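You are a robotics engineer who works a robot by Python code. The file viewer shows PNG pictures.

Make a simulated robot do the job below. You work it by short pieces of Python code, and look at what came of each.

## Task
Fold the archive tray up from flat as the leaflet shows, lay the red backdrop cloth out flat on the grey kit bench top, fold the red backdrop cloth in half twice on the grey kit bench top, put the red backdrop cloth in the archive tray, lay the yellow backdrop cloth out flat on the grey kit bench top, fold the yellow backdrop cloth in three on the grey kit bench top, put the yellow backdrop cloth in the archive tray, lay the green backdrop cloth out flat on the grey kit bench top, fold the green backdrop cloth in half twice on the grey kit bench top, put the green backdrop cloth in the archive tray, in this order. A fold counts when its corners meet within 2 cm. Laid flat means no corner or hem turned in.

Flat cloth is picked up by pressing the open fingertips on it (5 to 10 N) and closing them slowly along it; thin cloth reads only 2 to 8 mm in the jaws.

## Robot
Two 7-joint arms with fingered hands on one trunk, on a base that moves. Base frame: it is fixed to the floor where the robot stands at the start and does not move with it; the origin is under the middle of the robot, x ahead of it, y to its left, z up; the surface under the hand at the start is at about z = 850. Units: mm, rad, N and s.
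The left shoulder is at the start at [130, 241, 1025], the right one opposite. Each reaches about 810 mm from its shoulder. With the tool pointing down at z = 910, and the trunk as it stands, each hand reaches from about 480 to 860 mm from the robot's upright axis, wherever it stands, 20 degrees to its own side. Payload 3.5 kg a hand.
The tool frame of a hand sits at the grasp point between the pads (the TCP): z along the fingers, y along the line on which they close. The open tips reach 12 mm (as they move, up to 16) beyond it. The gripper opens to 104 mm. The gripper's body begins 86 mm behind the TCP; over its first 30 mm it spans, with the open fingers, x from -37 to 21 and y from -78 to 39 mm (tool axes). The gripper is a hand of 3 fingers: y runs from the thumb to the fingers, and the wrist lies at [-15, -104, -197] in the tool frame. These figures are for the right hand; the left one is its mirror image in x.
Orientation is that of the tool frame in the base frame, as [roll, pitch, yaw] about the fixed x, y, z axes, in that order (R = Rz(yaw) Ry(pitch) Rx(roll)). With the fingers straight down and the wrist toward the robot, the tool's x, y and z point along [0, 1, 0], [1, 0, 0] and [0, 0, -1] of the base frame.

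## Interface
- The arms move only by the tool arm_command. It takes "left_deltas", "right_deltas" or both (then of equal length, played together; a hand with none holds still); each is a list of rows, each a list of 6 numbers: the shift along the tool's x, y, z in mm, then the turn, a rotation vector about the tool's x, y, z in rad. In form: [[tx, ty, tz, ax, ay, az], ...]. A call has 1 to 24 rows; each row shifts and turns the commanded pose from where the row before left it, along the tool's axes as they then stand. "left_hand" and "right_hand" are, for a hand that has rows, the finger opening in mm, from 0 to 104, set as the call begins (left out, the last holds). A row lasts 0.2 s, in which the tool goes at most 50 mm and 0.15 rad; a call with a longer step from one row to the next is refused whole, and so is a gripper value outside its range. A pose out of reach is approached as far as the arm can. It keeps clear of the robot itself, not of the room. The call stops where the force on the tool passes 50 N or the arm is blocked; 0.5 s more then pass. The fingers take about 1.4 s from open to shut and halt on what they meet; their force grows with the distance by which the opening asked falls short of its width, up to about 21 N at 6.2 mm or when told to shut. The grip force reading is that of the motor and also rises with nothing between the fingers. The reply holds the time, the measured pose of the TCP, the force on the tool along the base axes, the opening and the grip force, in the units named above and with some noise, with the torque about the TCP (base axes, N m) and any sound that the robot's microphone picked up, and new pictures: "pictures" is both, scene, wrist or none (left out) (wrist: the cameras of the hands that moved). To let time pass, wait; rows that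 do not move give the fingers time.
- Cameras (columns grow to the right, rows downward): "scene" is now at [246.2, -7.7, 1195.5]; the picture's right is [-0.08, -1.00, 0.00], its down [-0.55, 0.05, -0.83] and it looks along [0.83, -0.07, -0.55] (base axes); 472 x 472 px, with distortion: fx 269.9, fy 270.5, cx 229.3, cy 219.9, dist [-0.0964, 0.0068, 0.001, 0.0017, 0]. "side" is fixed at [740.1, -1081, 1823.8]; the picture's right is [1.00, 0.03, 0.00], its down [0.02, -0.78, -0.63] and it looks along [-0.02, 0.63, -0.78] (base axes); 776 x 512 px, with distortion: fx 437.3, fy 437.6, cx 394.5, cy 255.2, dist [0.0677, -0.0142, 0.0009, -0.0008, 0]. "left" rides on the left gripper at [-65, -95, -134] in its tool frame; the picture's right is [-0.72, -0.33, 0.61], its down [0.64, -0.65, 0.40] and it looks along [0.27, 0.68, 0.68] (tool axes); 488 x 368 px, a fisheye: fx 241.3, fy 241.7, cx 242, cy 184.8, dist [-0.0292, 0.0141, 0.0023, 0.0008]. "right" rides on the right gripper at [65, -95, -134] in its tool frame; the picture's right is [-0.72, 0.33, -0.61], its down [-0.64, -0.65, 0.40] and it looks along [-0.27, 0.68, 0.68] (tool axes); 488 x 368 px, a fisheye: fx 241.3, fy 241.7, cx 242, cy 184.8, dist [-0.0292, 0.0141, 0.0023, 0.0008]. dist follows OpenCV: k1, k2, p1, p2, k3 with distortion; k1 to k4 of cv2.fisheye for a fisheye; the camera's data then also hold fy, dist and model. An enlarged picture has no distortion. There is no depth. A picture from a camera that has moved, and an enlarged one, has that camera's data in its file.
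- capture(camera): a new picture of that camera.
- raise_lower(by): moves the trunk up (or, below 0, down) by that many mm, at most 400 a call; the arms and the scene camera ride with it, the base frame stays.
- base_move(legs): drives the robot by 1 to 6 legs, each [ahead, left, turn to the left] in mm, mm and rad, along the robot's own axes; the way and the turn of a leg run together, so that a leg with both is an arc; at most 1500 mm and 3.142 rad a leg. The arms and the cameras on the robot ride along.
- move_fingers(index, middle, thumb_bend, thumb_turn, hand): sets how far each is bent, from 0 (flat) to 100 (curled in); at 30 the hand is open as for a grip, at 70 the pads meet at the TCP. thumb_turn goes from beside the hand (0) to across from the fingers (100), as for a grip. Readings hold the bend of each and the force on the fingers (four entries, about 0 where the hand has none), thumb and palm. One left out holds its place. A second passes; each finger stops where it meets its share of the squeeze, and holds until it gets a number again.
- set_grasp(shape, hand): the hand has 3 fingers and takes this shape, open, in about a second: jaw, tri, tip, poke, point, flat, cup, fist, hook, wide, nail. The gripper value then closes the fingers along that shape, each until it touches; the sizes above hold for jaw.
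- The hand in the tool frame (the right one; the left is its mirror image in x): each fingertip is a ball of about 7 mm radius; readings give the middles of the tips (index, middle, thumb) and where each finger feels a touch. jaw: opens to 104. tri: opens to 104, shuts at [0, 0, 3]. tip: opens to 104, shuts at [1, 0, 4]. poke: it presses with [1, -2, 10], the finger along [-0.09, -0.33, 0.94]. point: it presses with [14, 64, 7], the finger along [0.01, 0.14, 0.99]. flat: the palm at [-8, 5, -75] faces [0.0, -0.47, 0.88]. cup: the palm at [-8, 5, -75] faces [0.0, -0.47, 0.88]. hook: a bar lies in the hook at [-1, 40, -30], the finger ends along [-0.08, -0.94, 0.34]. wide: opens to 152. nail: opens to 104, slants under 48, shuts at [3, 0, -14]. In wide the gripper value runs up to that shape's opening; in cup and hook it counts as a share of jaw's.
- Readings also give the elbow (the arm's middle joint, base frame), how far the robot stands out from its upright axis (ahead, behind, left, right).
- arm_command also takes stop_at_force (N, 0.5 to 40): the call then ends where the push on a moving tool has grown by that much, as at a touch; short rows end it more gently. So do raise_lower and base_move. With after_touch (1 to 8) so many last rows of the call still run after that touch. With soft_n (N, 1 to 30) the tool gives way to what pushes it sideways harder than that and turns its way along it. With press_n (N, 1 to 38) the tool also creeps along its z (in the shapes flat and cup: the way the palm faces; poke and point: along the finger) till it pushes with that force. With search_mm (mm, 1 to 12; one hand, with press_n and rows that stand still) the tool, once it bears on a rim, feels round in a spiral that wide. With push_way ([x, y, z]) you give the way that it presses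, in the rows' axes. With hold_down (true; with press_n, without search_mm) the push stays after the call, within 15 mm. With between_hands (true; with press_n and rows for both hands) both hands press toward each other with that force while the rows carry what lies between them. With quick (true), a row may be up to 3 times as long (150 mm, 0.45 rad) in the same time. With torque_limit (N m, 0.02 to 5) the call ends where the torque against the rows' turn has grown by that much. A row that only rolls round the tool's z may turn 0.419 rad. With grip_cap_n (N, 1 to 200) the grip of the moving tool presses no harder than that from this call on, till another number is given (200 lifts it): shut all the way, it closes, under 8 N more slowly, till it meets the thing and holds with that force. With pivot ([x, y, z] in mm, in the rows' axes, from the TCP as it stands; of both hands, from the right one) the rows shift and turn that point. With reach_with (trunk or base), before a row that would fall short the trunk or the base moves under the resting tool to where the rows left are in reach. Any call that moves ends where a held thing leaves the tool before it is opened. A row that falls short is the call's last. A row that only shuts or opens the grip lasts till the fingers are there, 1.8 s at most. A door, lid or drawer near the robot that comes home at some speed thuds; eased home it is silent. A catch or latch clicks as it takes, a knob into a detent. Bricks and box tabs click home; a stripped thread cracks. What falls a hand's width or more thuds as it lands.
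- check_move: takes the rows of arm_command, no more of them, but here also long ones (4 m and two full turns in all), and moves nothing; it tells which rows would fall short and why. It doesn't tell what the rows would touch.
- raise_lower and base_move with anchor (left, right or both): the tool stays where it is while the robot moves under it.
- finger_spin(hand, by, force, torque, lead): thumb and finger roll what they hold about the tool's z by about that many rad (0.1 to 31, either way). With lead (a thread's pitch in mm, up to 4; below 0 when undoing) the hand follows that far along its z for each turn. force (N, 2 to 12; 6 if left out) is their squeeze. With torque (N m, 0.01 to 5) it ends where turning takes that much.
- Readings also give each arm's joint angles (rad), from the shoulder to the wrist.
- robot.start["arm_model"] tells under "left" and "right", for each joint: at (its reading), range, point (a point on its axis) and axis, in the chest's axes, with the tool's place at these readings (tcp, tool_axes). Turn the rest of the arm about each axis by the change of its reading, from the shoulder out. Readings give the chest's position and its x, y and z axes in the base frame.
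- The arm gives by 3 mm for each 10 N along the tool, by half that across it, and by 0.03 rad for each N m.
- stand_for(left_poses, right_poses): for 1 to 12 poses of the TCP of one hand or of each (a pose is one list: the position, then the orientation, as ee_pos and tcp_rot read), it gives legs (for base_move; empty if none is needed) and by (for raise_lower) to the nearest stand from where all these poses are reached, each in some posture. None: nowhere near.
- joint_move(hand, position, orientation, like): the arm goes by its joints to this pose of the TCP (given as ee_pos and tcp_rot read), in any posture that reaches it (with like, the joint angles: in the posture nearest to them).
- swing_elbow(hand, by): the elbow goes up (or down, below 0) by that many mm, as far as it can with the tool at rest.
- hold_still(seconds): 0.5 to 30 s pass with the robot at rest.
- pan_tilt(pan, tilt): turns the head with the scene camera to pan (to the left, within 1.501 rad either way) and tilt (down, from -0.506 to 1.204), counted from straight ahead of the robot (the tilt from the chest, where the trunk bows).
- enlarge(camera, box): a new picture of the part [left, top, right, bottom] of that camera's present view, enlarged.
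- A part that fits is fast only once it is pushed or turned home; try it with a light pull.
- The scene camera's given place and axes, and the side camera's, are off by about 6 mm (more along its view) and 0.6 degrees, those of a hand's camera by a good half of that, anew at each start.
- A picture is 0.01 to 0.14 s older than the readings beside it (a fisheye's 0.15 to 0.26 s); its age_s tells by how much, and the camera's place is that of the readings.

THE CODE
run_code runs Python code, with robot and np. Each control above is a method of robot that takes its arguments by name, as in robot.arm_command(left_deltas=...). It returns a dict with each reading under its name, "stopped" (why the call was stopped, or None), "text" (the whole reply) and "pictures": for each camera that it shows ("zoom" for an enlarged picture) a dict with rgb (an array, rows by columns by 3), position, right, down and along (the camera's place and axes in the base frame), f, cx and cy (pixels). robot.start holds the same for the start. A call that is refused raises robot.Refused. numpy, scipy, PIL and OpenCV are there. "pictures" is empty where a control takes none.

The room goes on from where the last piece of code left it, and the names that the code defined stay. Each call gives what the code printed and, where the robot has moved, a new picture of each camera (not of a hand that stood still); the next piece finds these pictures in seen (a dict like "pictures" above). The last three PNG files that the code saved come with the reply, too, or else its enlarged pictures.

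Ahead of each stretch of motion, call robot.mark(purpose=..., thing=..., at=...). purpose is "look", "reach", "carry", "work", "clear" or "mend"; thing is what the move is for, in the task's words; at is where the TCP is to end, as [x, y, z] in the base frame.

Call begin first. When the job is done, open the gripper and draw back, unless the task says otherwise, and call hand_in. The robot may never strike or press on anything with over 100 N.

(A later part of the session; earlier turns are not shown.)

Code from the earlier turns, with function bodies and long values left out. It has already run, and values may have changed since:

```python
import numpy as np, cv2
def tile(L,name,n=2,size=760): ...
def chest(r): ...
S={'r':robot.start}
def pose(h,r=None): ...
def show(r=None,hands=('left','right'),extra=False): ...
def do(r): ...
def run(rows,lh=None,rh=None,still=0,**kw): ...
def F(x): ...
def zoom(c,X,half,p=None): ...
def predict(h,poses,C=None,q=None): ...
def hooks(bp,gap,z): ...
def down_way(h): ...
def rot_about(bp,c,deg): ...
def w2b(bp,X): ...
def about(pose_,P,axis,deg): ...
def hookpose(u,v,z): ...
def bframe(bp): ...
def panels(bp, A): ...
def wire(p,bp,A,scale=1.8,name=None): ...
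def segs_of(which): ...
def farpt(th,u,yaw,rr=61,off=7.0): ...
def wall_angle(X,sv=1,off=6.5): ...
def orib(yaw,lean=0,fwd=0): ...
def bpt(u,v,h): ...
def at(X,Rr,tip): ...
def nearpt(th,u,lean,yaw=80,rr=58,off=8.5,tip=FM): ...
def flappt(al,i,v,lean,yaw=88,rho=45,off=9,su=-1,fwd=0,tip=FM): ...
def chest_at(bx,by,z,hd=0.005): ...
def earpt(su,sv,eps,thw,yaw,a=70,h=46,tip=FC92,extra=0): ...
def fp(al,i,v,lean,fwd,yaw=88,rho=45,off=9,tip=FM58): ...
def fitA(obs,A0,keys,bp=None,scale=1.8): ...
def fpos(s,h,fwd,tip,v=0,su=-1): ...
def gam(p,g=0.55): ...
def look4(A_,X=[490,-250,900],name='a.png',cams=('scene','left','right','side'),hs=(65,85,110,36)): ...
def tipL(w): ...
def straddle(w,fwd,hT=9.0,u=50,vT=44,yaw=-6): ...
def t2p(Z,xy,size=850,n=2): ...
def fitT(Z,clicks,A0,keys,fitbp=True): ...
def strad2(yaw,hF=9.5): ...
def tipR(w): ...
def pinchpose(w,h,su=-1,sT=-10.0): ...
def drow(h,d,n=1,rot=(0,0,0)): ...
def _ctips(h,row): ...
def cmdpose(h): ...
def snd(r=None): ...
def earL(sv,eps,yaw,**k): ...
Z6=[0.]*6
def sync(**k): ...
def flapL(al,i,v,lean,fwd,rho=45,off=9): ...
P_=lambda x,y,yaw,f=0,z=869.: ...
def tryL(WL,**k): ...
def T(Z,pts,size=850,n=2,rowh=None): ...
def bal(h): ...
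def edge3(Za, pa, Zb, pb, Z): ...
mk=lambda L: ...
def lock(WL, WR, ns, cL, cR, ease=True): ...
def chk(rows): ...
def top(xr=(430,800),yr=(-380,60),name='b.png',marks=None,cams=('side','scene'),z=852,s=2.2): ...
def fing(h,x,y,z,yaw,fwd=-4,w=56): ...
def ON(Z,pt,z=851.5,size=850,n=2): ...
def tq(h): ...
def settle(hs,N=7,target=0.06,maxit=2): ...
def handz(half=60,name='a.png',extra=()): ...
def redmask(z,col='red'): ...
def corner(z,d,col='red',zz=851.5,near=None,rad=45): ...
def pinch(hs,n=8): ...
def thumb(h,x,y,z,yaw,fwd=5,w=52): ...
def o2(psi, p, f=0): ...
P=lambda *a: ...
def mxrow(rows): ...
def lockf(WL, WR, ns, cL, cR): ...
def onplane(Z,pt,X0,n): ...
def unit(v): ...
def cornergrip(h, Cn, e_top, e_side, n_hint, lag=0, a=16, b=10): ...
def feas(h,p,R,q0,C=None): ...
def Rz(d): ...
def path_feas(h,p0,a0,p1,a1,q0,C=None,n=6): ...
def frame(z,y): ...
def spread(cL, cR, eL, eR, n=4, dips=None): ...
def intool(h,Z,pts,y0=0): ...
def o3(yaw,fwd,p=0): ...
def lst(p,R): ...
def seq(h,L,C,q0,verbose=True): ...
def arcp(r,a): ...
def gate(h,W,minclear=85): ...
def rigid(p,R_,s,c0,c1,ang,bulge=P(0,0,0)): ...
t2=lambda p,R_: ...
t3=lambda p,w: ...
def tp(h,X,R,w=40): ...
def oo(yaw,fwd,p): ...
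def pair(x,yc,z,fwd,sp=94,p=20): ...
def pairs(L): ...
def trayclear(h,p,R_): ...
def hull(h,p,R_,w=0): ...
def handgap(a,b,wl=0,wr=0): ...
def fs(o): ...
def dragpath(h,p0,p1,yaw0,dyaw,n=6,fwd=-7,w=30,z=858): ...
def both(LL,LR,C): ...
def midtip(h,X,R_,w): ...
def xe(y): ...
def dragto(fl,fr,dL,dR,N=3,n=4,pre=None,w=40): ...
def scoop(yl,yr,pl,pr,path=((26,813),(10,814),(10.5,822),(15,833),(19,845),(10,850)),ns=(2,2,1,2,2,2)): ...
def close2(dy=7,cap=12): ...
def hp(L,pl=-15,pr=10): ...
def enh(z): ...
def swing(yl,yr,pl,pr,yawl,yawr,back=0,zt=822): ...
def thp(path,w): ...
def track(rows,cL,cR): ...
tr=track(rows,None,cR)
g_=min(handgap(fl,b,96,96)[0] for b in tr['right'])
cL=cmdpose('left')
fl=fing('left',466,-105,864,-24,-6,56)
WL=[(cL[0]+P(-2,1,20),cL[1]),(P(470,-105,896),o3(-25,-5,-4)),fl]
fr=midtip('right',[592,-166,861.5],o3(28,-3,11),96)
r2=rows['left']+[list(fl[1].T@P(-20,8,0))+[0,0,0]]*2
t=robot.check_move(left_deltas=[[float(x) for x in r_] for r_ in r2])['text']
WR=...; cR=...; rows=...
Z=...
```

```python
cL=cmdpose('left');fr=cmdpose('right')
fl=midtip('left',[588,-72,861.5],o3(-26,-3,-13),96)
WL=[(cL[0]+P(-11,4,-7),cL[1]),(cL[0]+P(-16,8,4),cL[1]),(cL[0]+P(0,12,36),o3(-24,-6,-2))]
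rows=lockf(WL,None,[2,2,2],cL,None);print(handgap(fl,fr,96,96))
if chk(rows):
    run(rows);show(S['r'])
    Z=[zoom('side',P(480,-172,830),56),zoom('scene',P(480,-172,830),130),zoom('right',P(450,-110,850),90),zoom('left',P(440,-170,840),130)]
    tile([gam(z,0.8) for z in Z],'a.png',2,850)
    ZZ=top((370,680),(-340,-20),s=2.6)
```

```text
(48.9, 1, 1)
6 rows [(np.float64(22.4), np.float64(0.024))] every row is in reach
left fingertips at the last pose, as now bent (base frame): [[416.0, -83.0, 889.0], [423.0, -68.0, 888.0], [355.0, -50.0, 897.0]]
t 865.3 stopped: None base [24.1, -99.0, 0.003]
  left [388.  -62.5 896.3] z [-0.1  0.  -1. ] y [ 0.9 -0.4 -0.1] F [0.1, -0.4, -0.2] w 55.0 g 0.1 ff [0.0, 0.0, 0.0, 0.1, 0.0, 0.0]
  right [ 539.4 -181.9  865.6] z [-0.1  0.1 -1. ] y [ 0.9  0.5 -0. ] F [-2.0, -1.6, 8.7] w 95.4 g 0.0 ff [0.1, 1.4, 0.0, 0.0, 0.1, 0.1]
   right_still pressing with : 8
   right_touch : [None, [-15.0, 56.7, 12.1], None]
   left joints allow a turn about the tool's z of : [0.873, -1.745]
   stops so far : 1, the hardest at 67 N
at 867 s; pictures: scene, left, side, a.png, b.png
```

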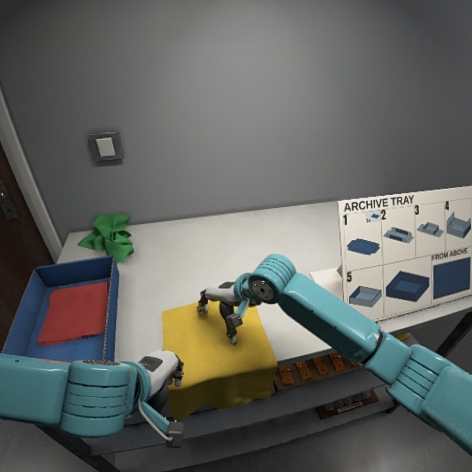

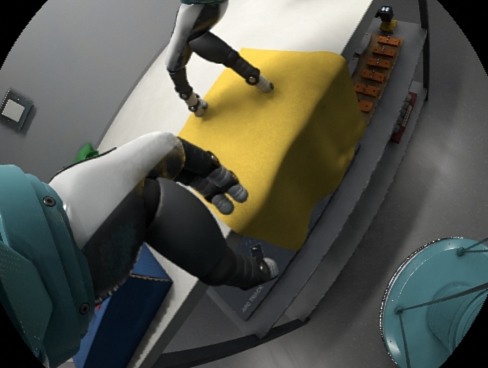

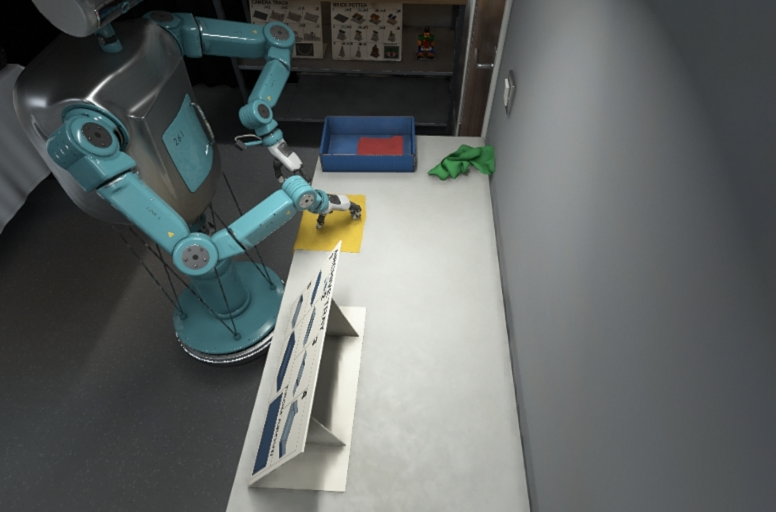

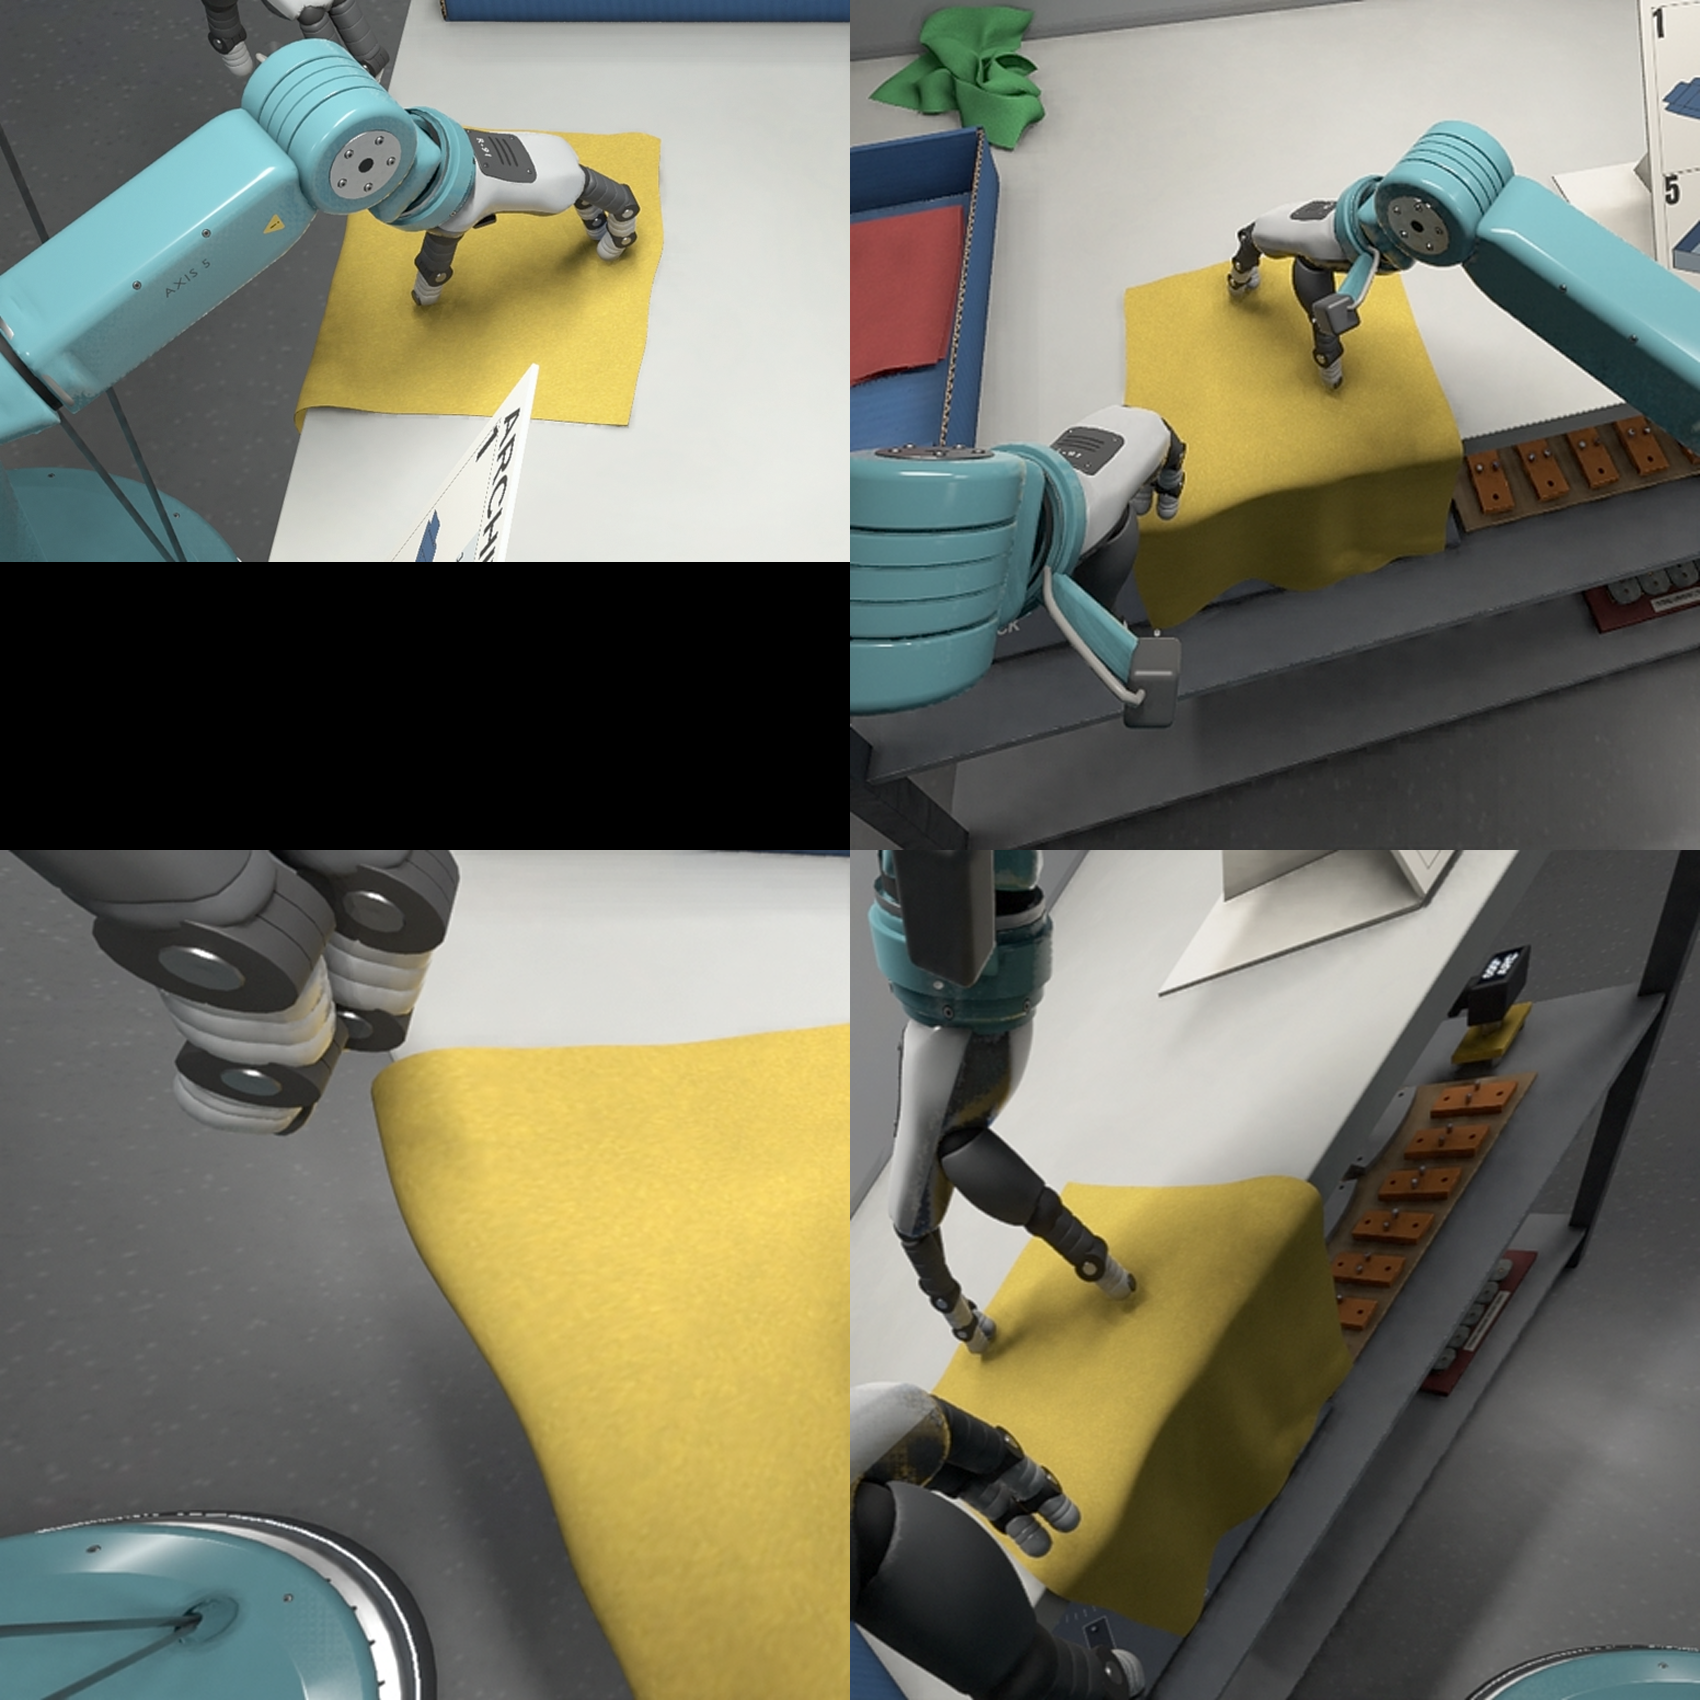

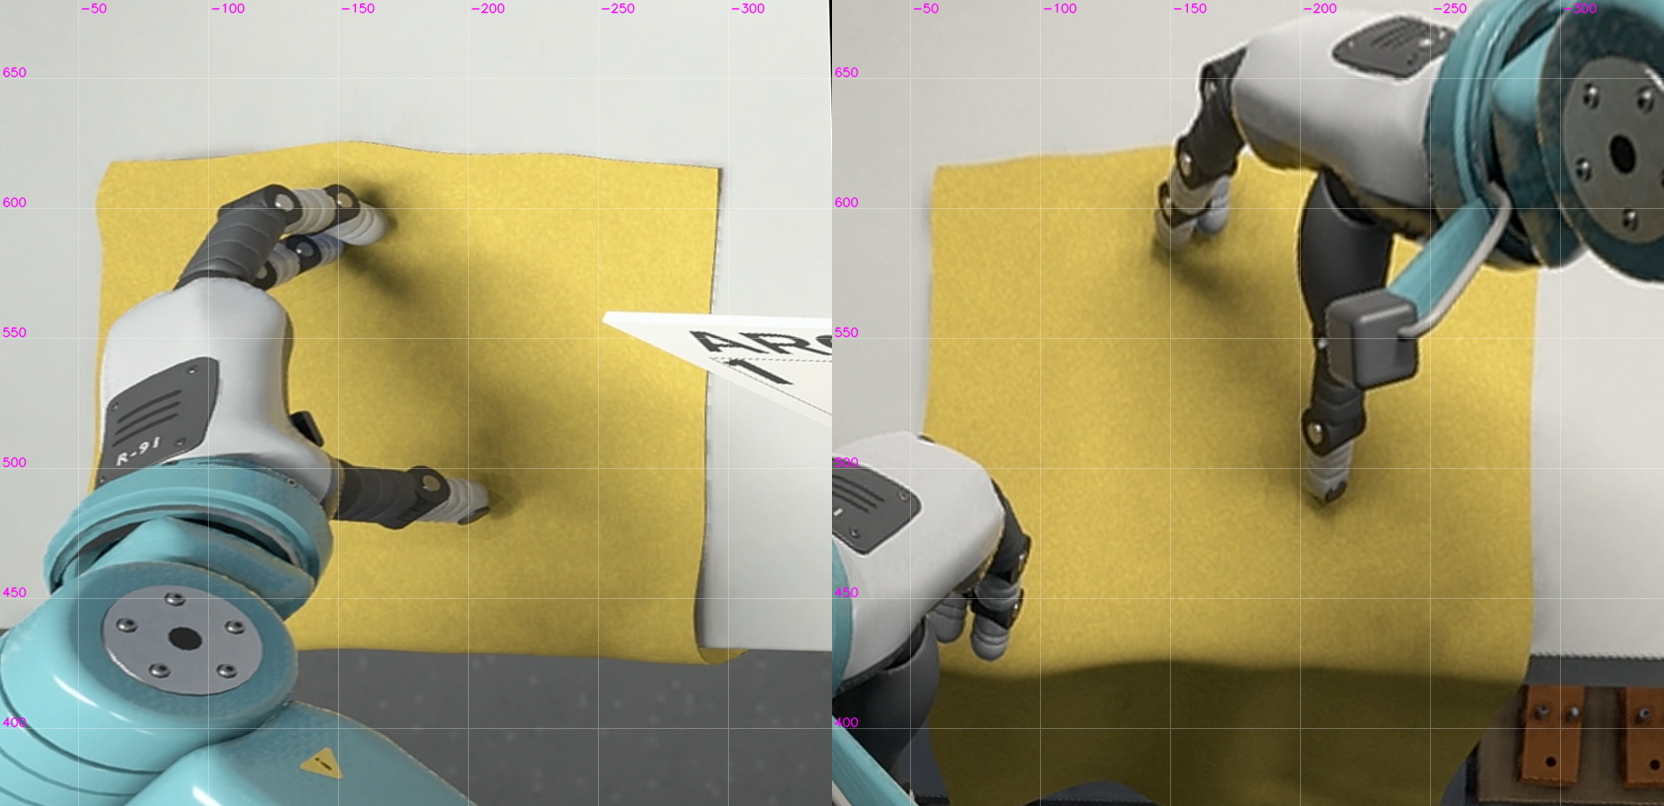

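```python
do(robot.arm_command(right_deltas=drow('right',[60,-2,0],8),press_n=6));print(np.round(pose('right')[0],1),S['r']['right_contact_force'])
ZZ=top((370,780),(-340,-20),s=2.0)
cL=cmdpose('left');cR=cmdpose('right')
fl=midtip('left',[650,-80,861.5],o3(-20,-3,-6),96);fr=midtip('right',[648,-268,861.5],o3(20,-3,6),96)
WL=[(P(480,-60,905),o3(-22,-4,-4)),(fl[0]+P(-14,0,20),fl[1]),fl]
WR=[(cR[0]+P(0,-8,18),cR[1]),(fr[0]+P(0,10,16),fr[1]),fr]
rows=lockf(WL,WR,[3,4,2],cL,cR);tr=track(rows,cL,cR);g_=min(handgap(a,b,96,96)[0] for a,b in zip(tr['left'],tr['right']))
print(g_,gate('right',WR+[(fr[0]+P(76,0,0),fr[1])]),chk(rows),fs(seq('left',WL+[(fl[0]+P(80,0,0),fl[1])],chest(S['r']),S['r']['left_joint angles'])))
```

```text
[ 597.5 -183.6  864.9] [-2.9, 0.5, 8.2]
right [(0.0, 0.0, 0.71, 2.0, 182.0), (0.0, 0.0, 0.8, 6.0, 154.0), (0.0, 0.0, 0.85, 6.0, 142.0), (0.0, 0.0, 0.69, 2.0, 125.0)]
9 rows [(np.float64(33.1), np.float64(0.023)), (np.float64(24.1), np.float64(0.055))] every row is in reach
left fingertips at the last pose, as now bent (base frame): [[625.0, -89.0, 864.0], [630.0, -73.0, 863.0], [561.0, -59.0, 868.0]]
right fingertips at the last pose, as now bent (base frame): [[643.0, -253.0, 864.0], [649.0, -269.0, 862.0], [540.0, -297.0, 870.0]]
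96.4 True True [(0.0, 0.0, 0.61, 4.0, 415.0), (0.0, 0.0, 0.76, 2.0, 413.0), (0.0, 0.0, 0.71, 2.0, 419.0), (0.0, 0.0, 0.45, 2.0, 442.0)]
at 871 s; pictures: scene, right, side, b.png
```

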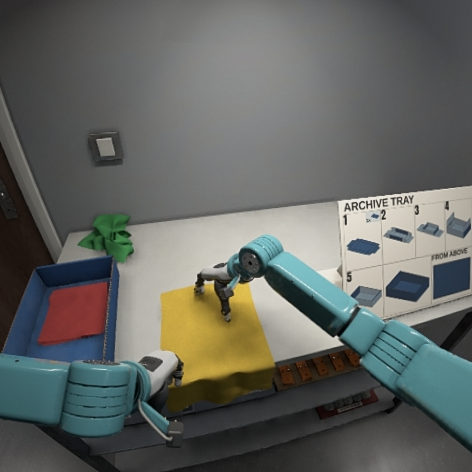

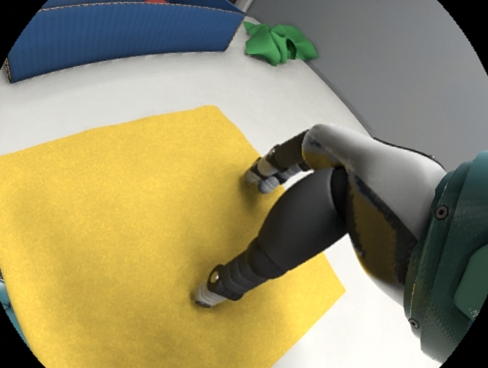

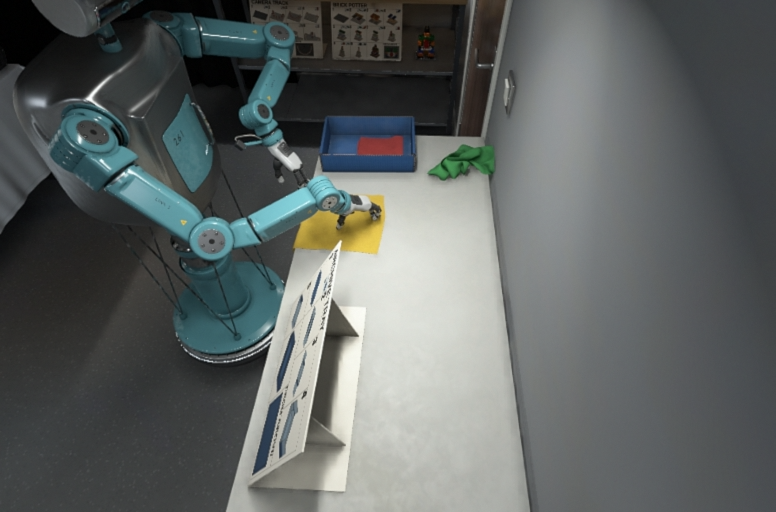

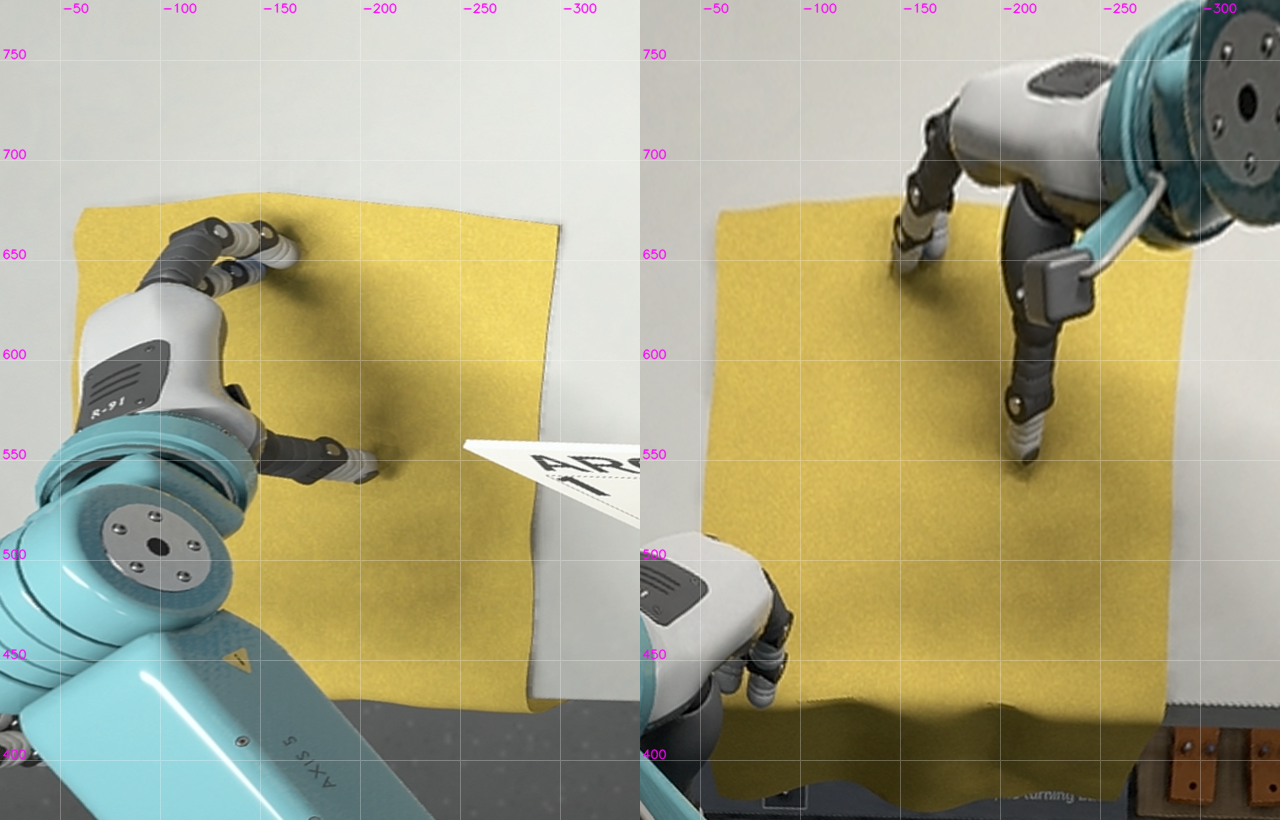

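```python
run(rows,lh=96,rh=96)
do(robot.arm_command(left_deltas=[Z6]*4,right_deltas=[Z6]*4,press_n=5))
do(robot.arm_command(left_deltas=[Z6]+drow('left',[79,2,0],10),right_deltas=[Z6]+drow('right',[83,0,0],10),press_n=5));show(S['r'])
Z=[zoom('side',P(590,-172,850),60),zoom('scene',P(480,-172,840),120)]
tile([gam(z,0.8) for z in Z],'a.png',2,850)
ZZ=top((370,790),(-340,-20),s=2.0)
```

```text
t 877.1 stopped: None base [24.1, -99.0, 0.003]
  left [674.9 -70.1 865.6] z [-0.1 -0.1 -1. ] y [ 0.9 -0.3 -0. ] F [-3.1, 0.2, 7.3] w 96.2 g 0.0 ff [0.1, 3.1, 0.0, 0.0, 0.0, 0.0]
  right [ 675.3 -276.4  865.1] z [-0.1  0.1 -1. ] y [ 0.9  0.3 -0. ] F [-1.9, 0.2, 6.5] w 96.1 g 0.0 ff [0.0, 0.0, 0.0, 0.0, 0.0, 0.1]
   left_touch : [None, [16.0, 56.1, 11.4], None]
   left joints allow a turn about the tool's z of : [0.0, -0.698]
   right joints allow a turn about the tool's z of : [1.222, -0.349]
   stops so far : 1, the hardest at 67 N
at 878 s; pictures: scene, right, left, side, a.png, b.png
```

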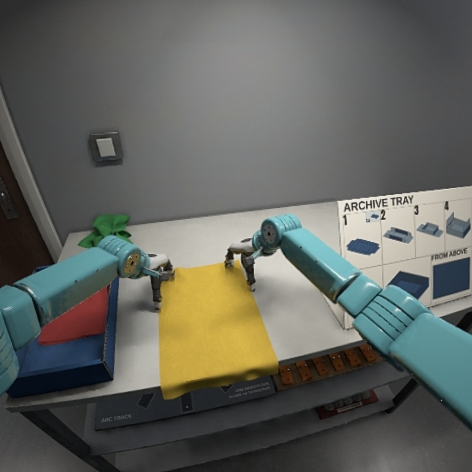

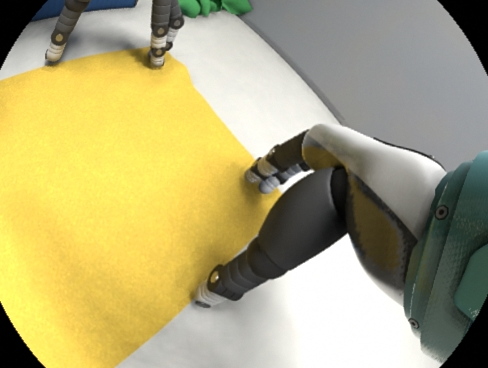

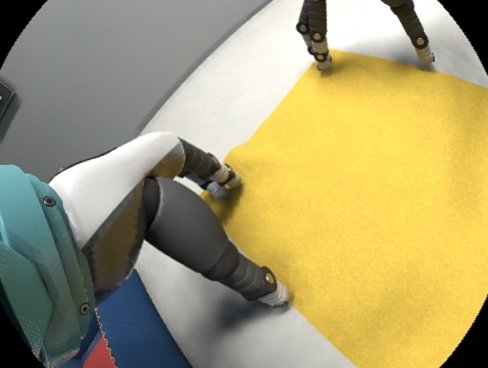

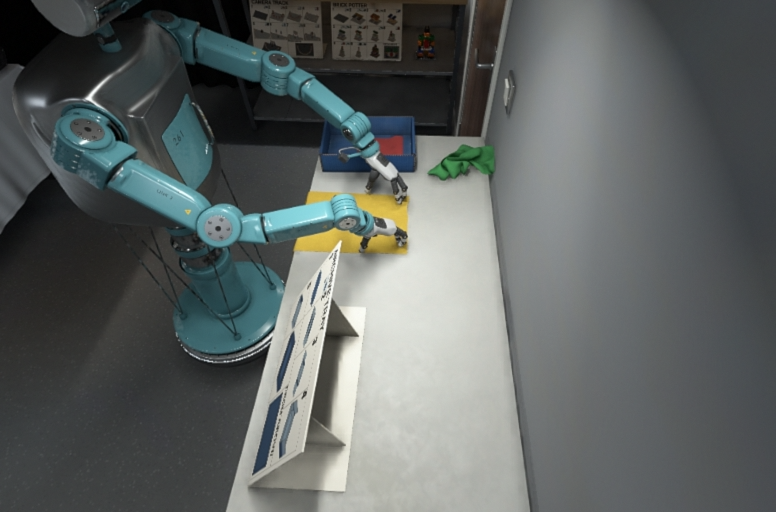

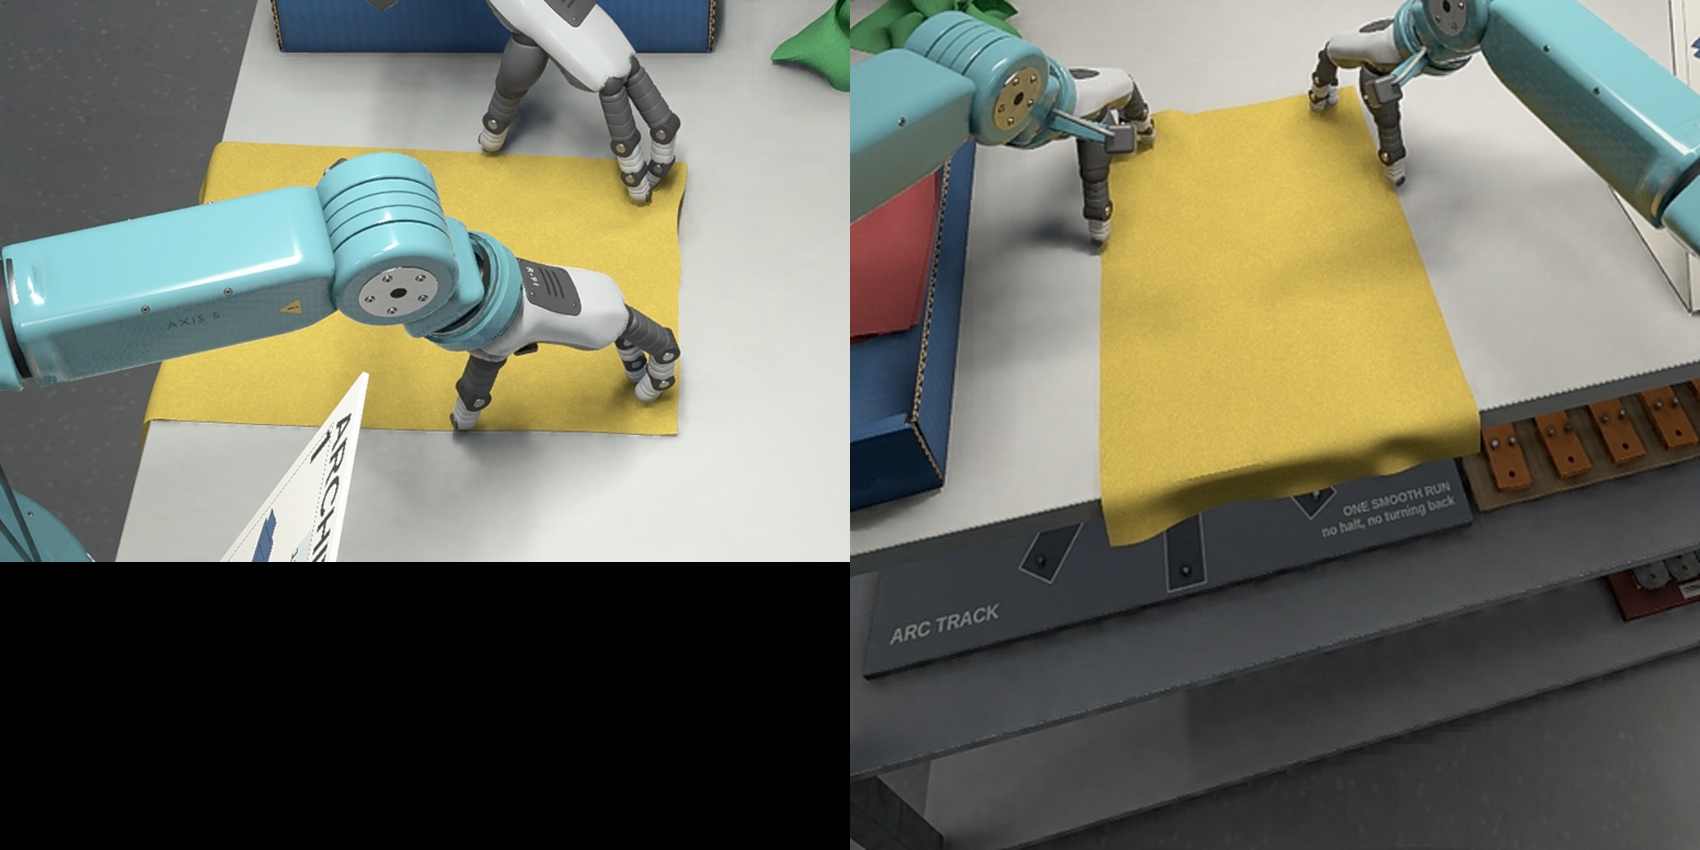

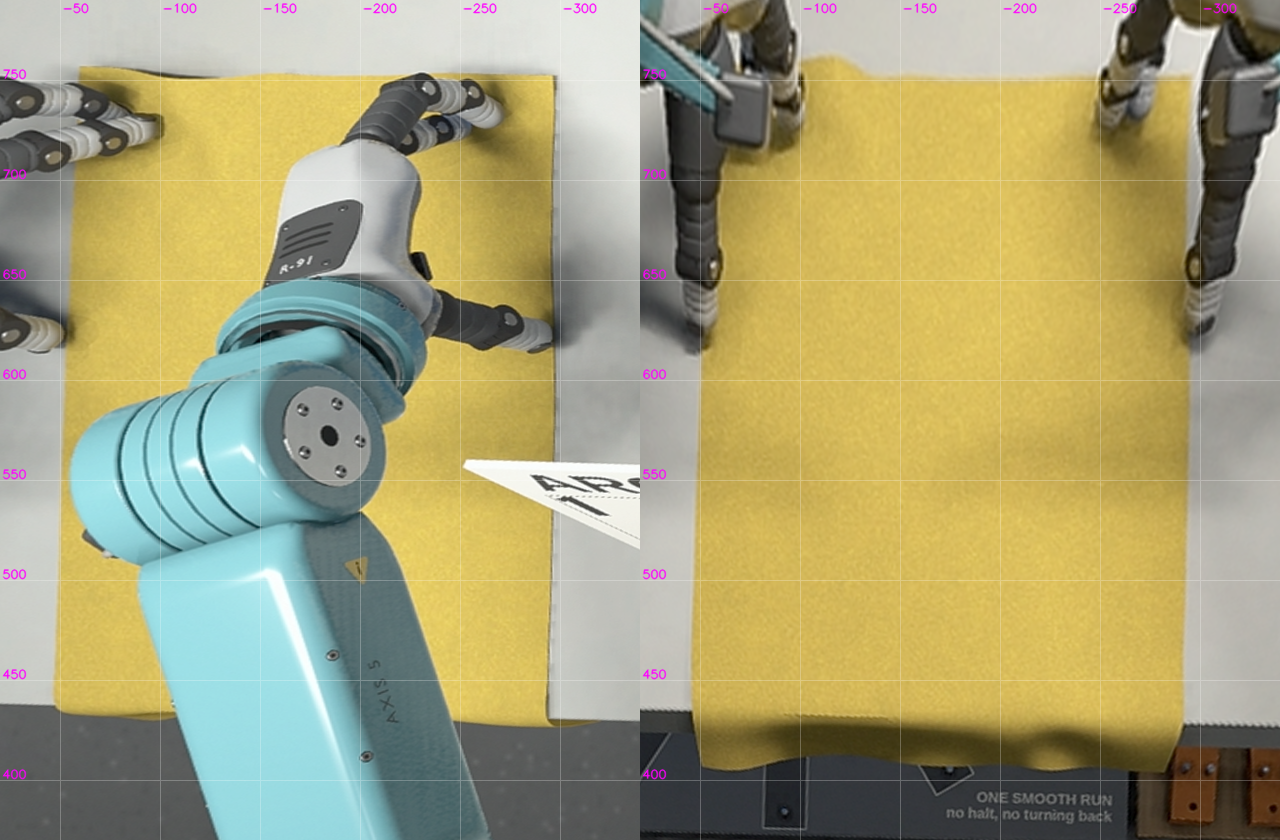

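```python
yl,yr,pl,pr=-68,-272,-15,10
cL=cmdpose('left');cR=cmdpose('right');W={}
for h,c,y,p_,yw in (('left',cL,yl,pl,-20),('right',cR,yr,pr,20)):
    e=xe(y)
    W[h]=[(c[0]+P(-10,0,24),c[1]),(P(510,y,915),o3(yw*0.7,8,p_*0.5)),tp(h,[e-58,y,872],oo(yw*0.25,36,p_*0.8)),tp(h,[e-52,y,820],o3(0,59,p_))]
rows=lockf(W['left'],W['right'],[2,5,5,4],cL,cR)
assert gate('right',W['right']) and chk(rows)
robot.mark(purpose='reach',thing='yellow backdrop cloth',at=[432,yl,867])
run(rows,lh=40,rh=40);show(S['r'])
Z=[zoom('side',P(420,-285,845),20),zoom('scene',P(430,-172,845),100),zoom('left',P(425,-80,840),70),zoom('right',P(420,-262,840),70)]
tile([gam(z,0.7) for z in Z],'a.png',2,850)
ZZ=top((370,790),(-340,-20),s=2.0)
```

```text
right [(0.0, 0.0, 0.72, 2.0, 126.0), (0.0, 0.0, 0.44, 4.0, 188.0), (0.0, 0.0, 0.18, 4.0, 217.0), (0.0, 0.0, 0.44, 2.0, 213.0)]
16 rows [(np.float64(37.7), np.float64(0.115)), (np.float64(38.5), np.float64(0.115))] every row is in reach
left fingertips at the last pose, as now bent (base frame): [[426.0, -74.0, 891.0], [429.0, -58.0, 888.0], [369.0, -68.0, 795.0]]
right fingertips at the last pose, as now bent (base frame): [[420.0, -266.0, 890.0], [423.0, -283.0, 890.0], [363.0, -272.0, 795.0]]
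t 882.1 stopped: None base [24.1, -99.0, 0.003]
  left [397.2 -67.7 845.1] z [ 0.8 -0.3 -0.5] y [ 0.5 -0.   0.9] F [0.9, -0.1, 0.4] w 39.3 g 0.0 ff [0.1, 0.0, 0.0, 0.0, 0.0, 0.1]
  right [ 389.  -273.   844.3] z [ 0.8  0.2 -0.5] y [ 0.5 -0.   0.9] F [-0.3, 0.4, 0.4] w 39.3 g 0.1 ff [0.0, 0.0, 0.0, 0.0, 0.0, 0.0]
   left joints allow a turn about the tool's z of : [4.887, -1.92]
   right joints allow a turn about the tool's z of : [2.094, -3.316]
   stops so far : 1, the hardest at 67 N
at 882 s; pictures: scene, right, left, side, a.png, b.png
```

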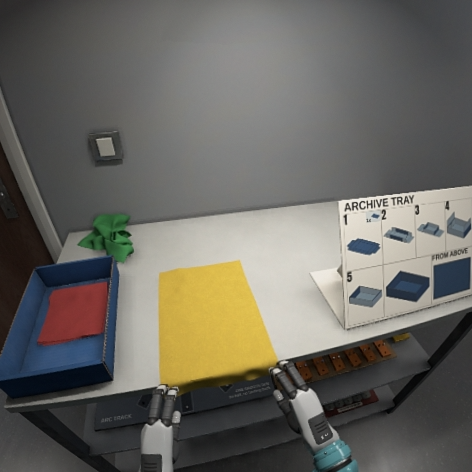

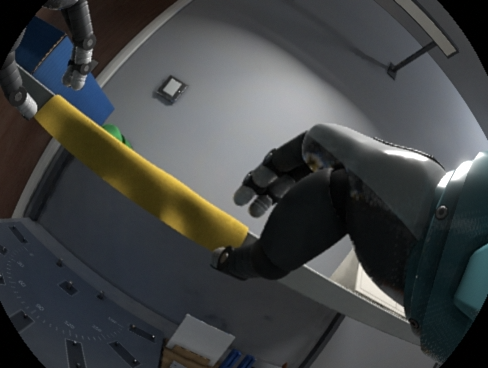

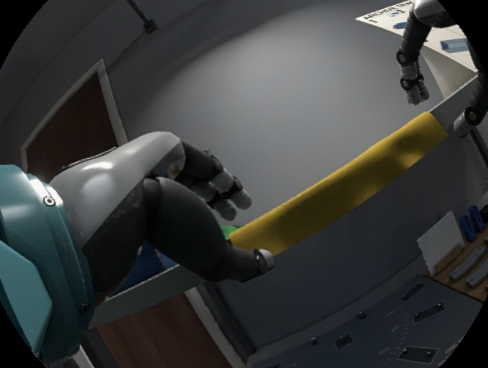

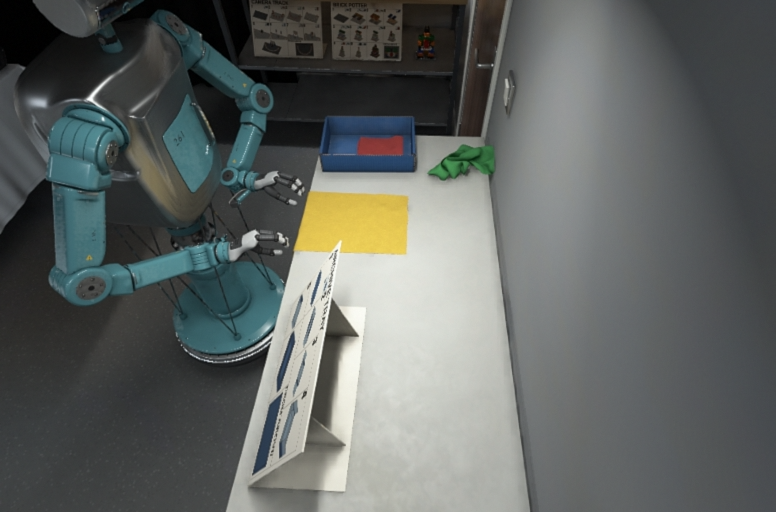

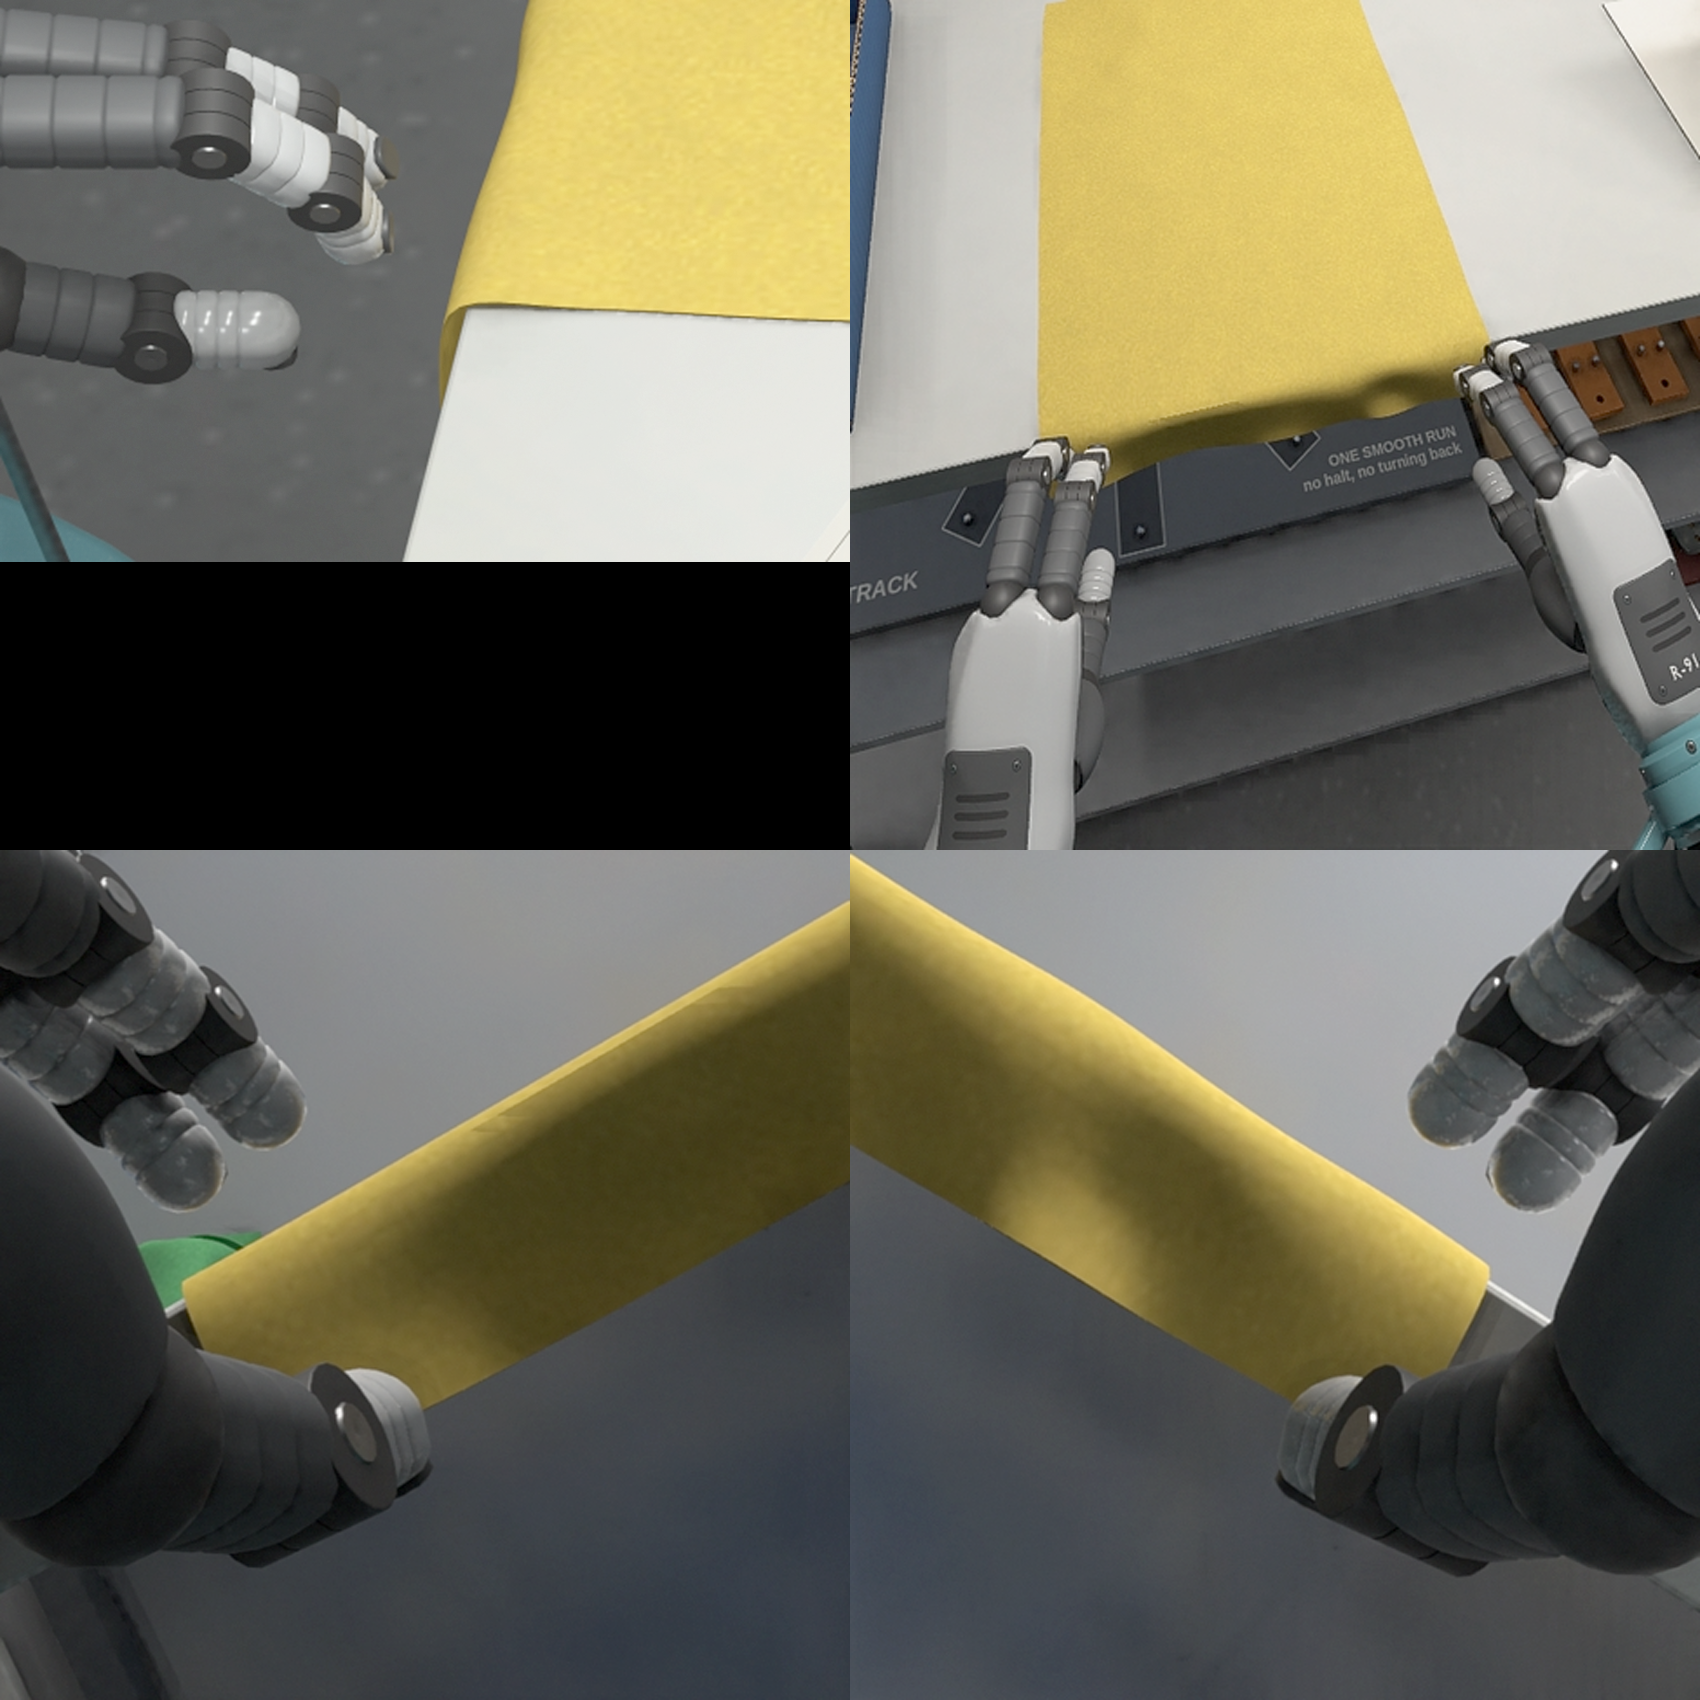

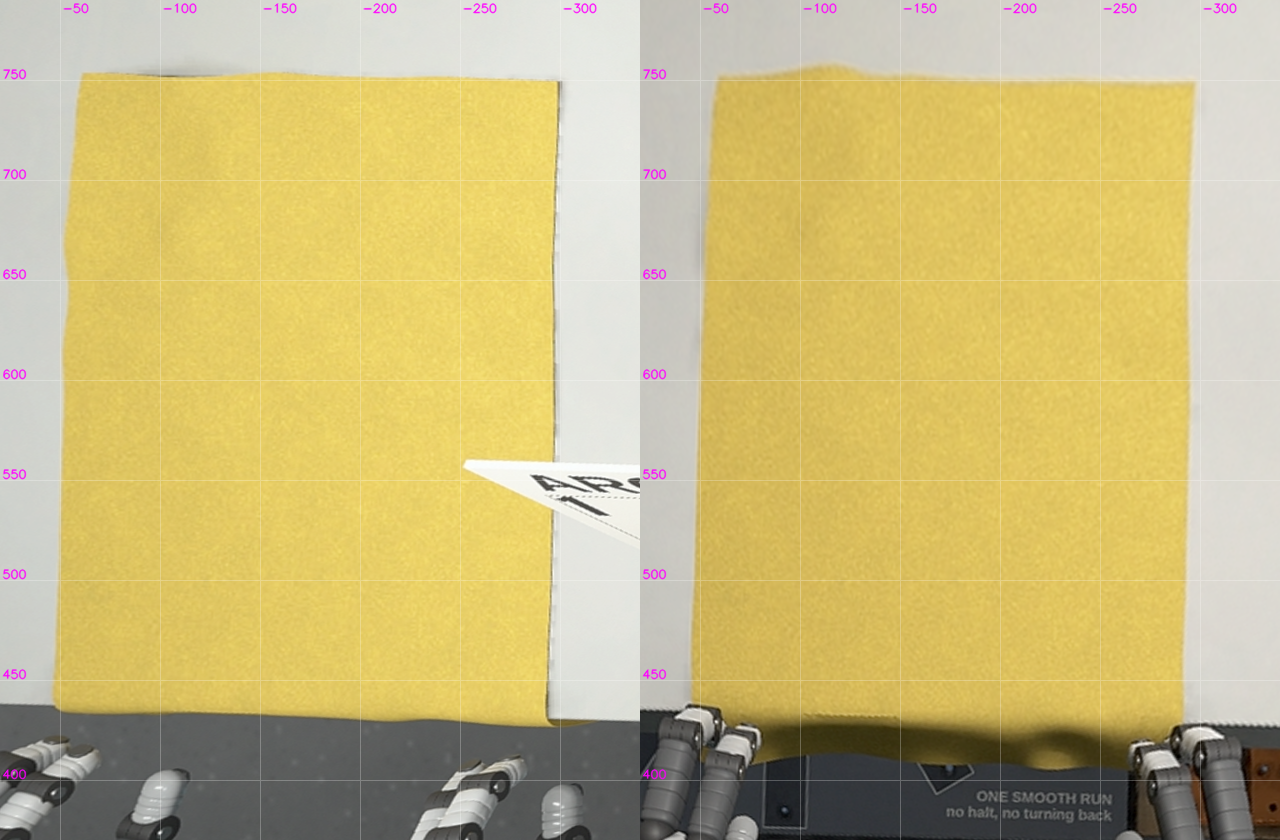

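```python
Z=[zoom('left',P(428,-110,825),40),zoom('right',P(425,-235,825),40),zoom('right',P(430,-62,828),22),zoom('left',P(425,-280,828),22)]
tile([gam(z,0.55) for z in Z],'a.png',2,850)
Zs=[zoom('scene',P(425,-90,830),24),zoom('scene',P(422,-255,830),24)]
tile([gam(z,0.55) for z in Zs],'b.png',2,850)
```

```text
at 882 s; pictures: a.png, b.png
```

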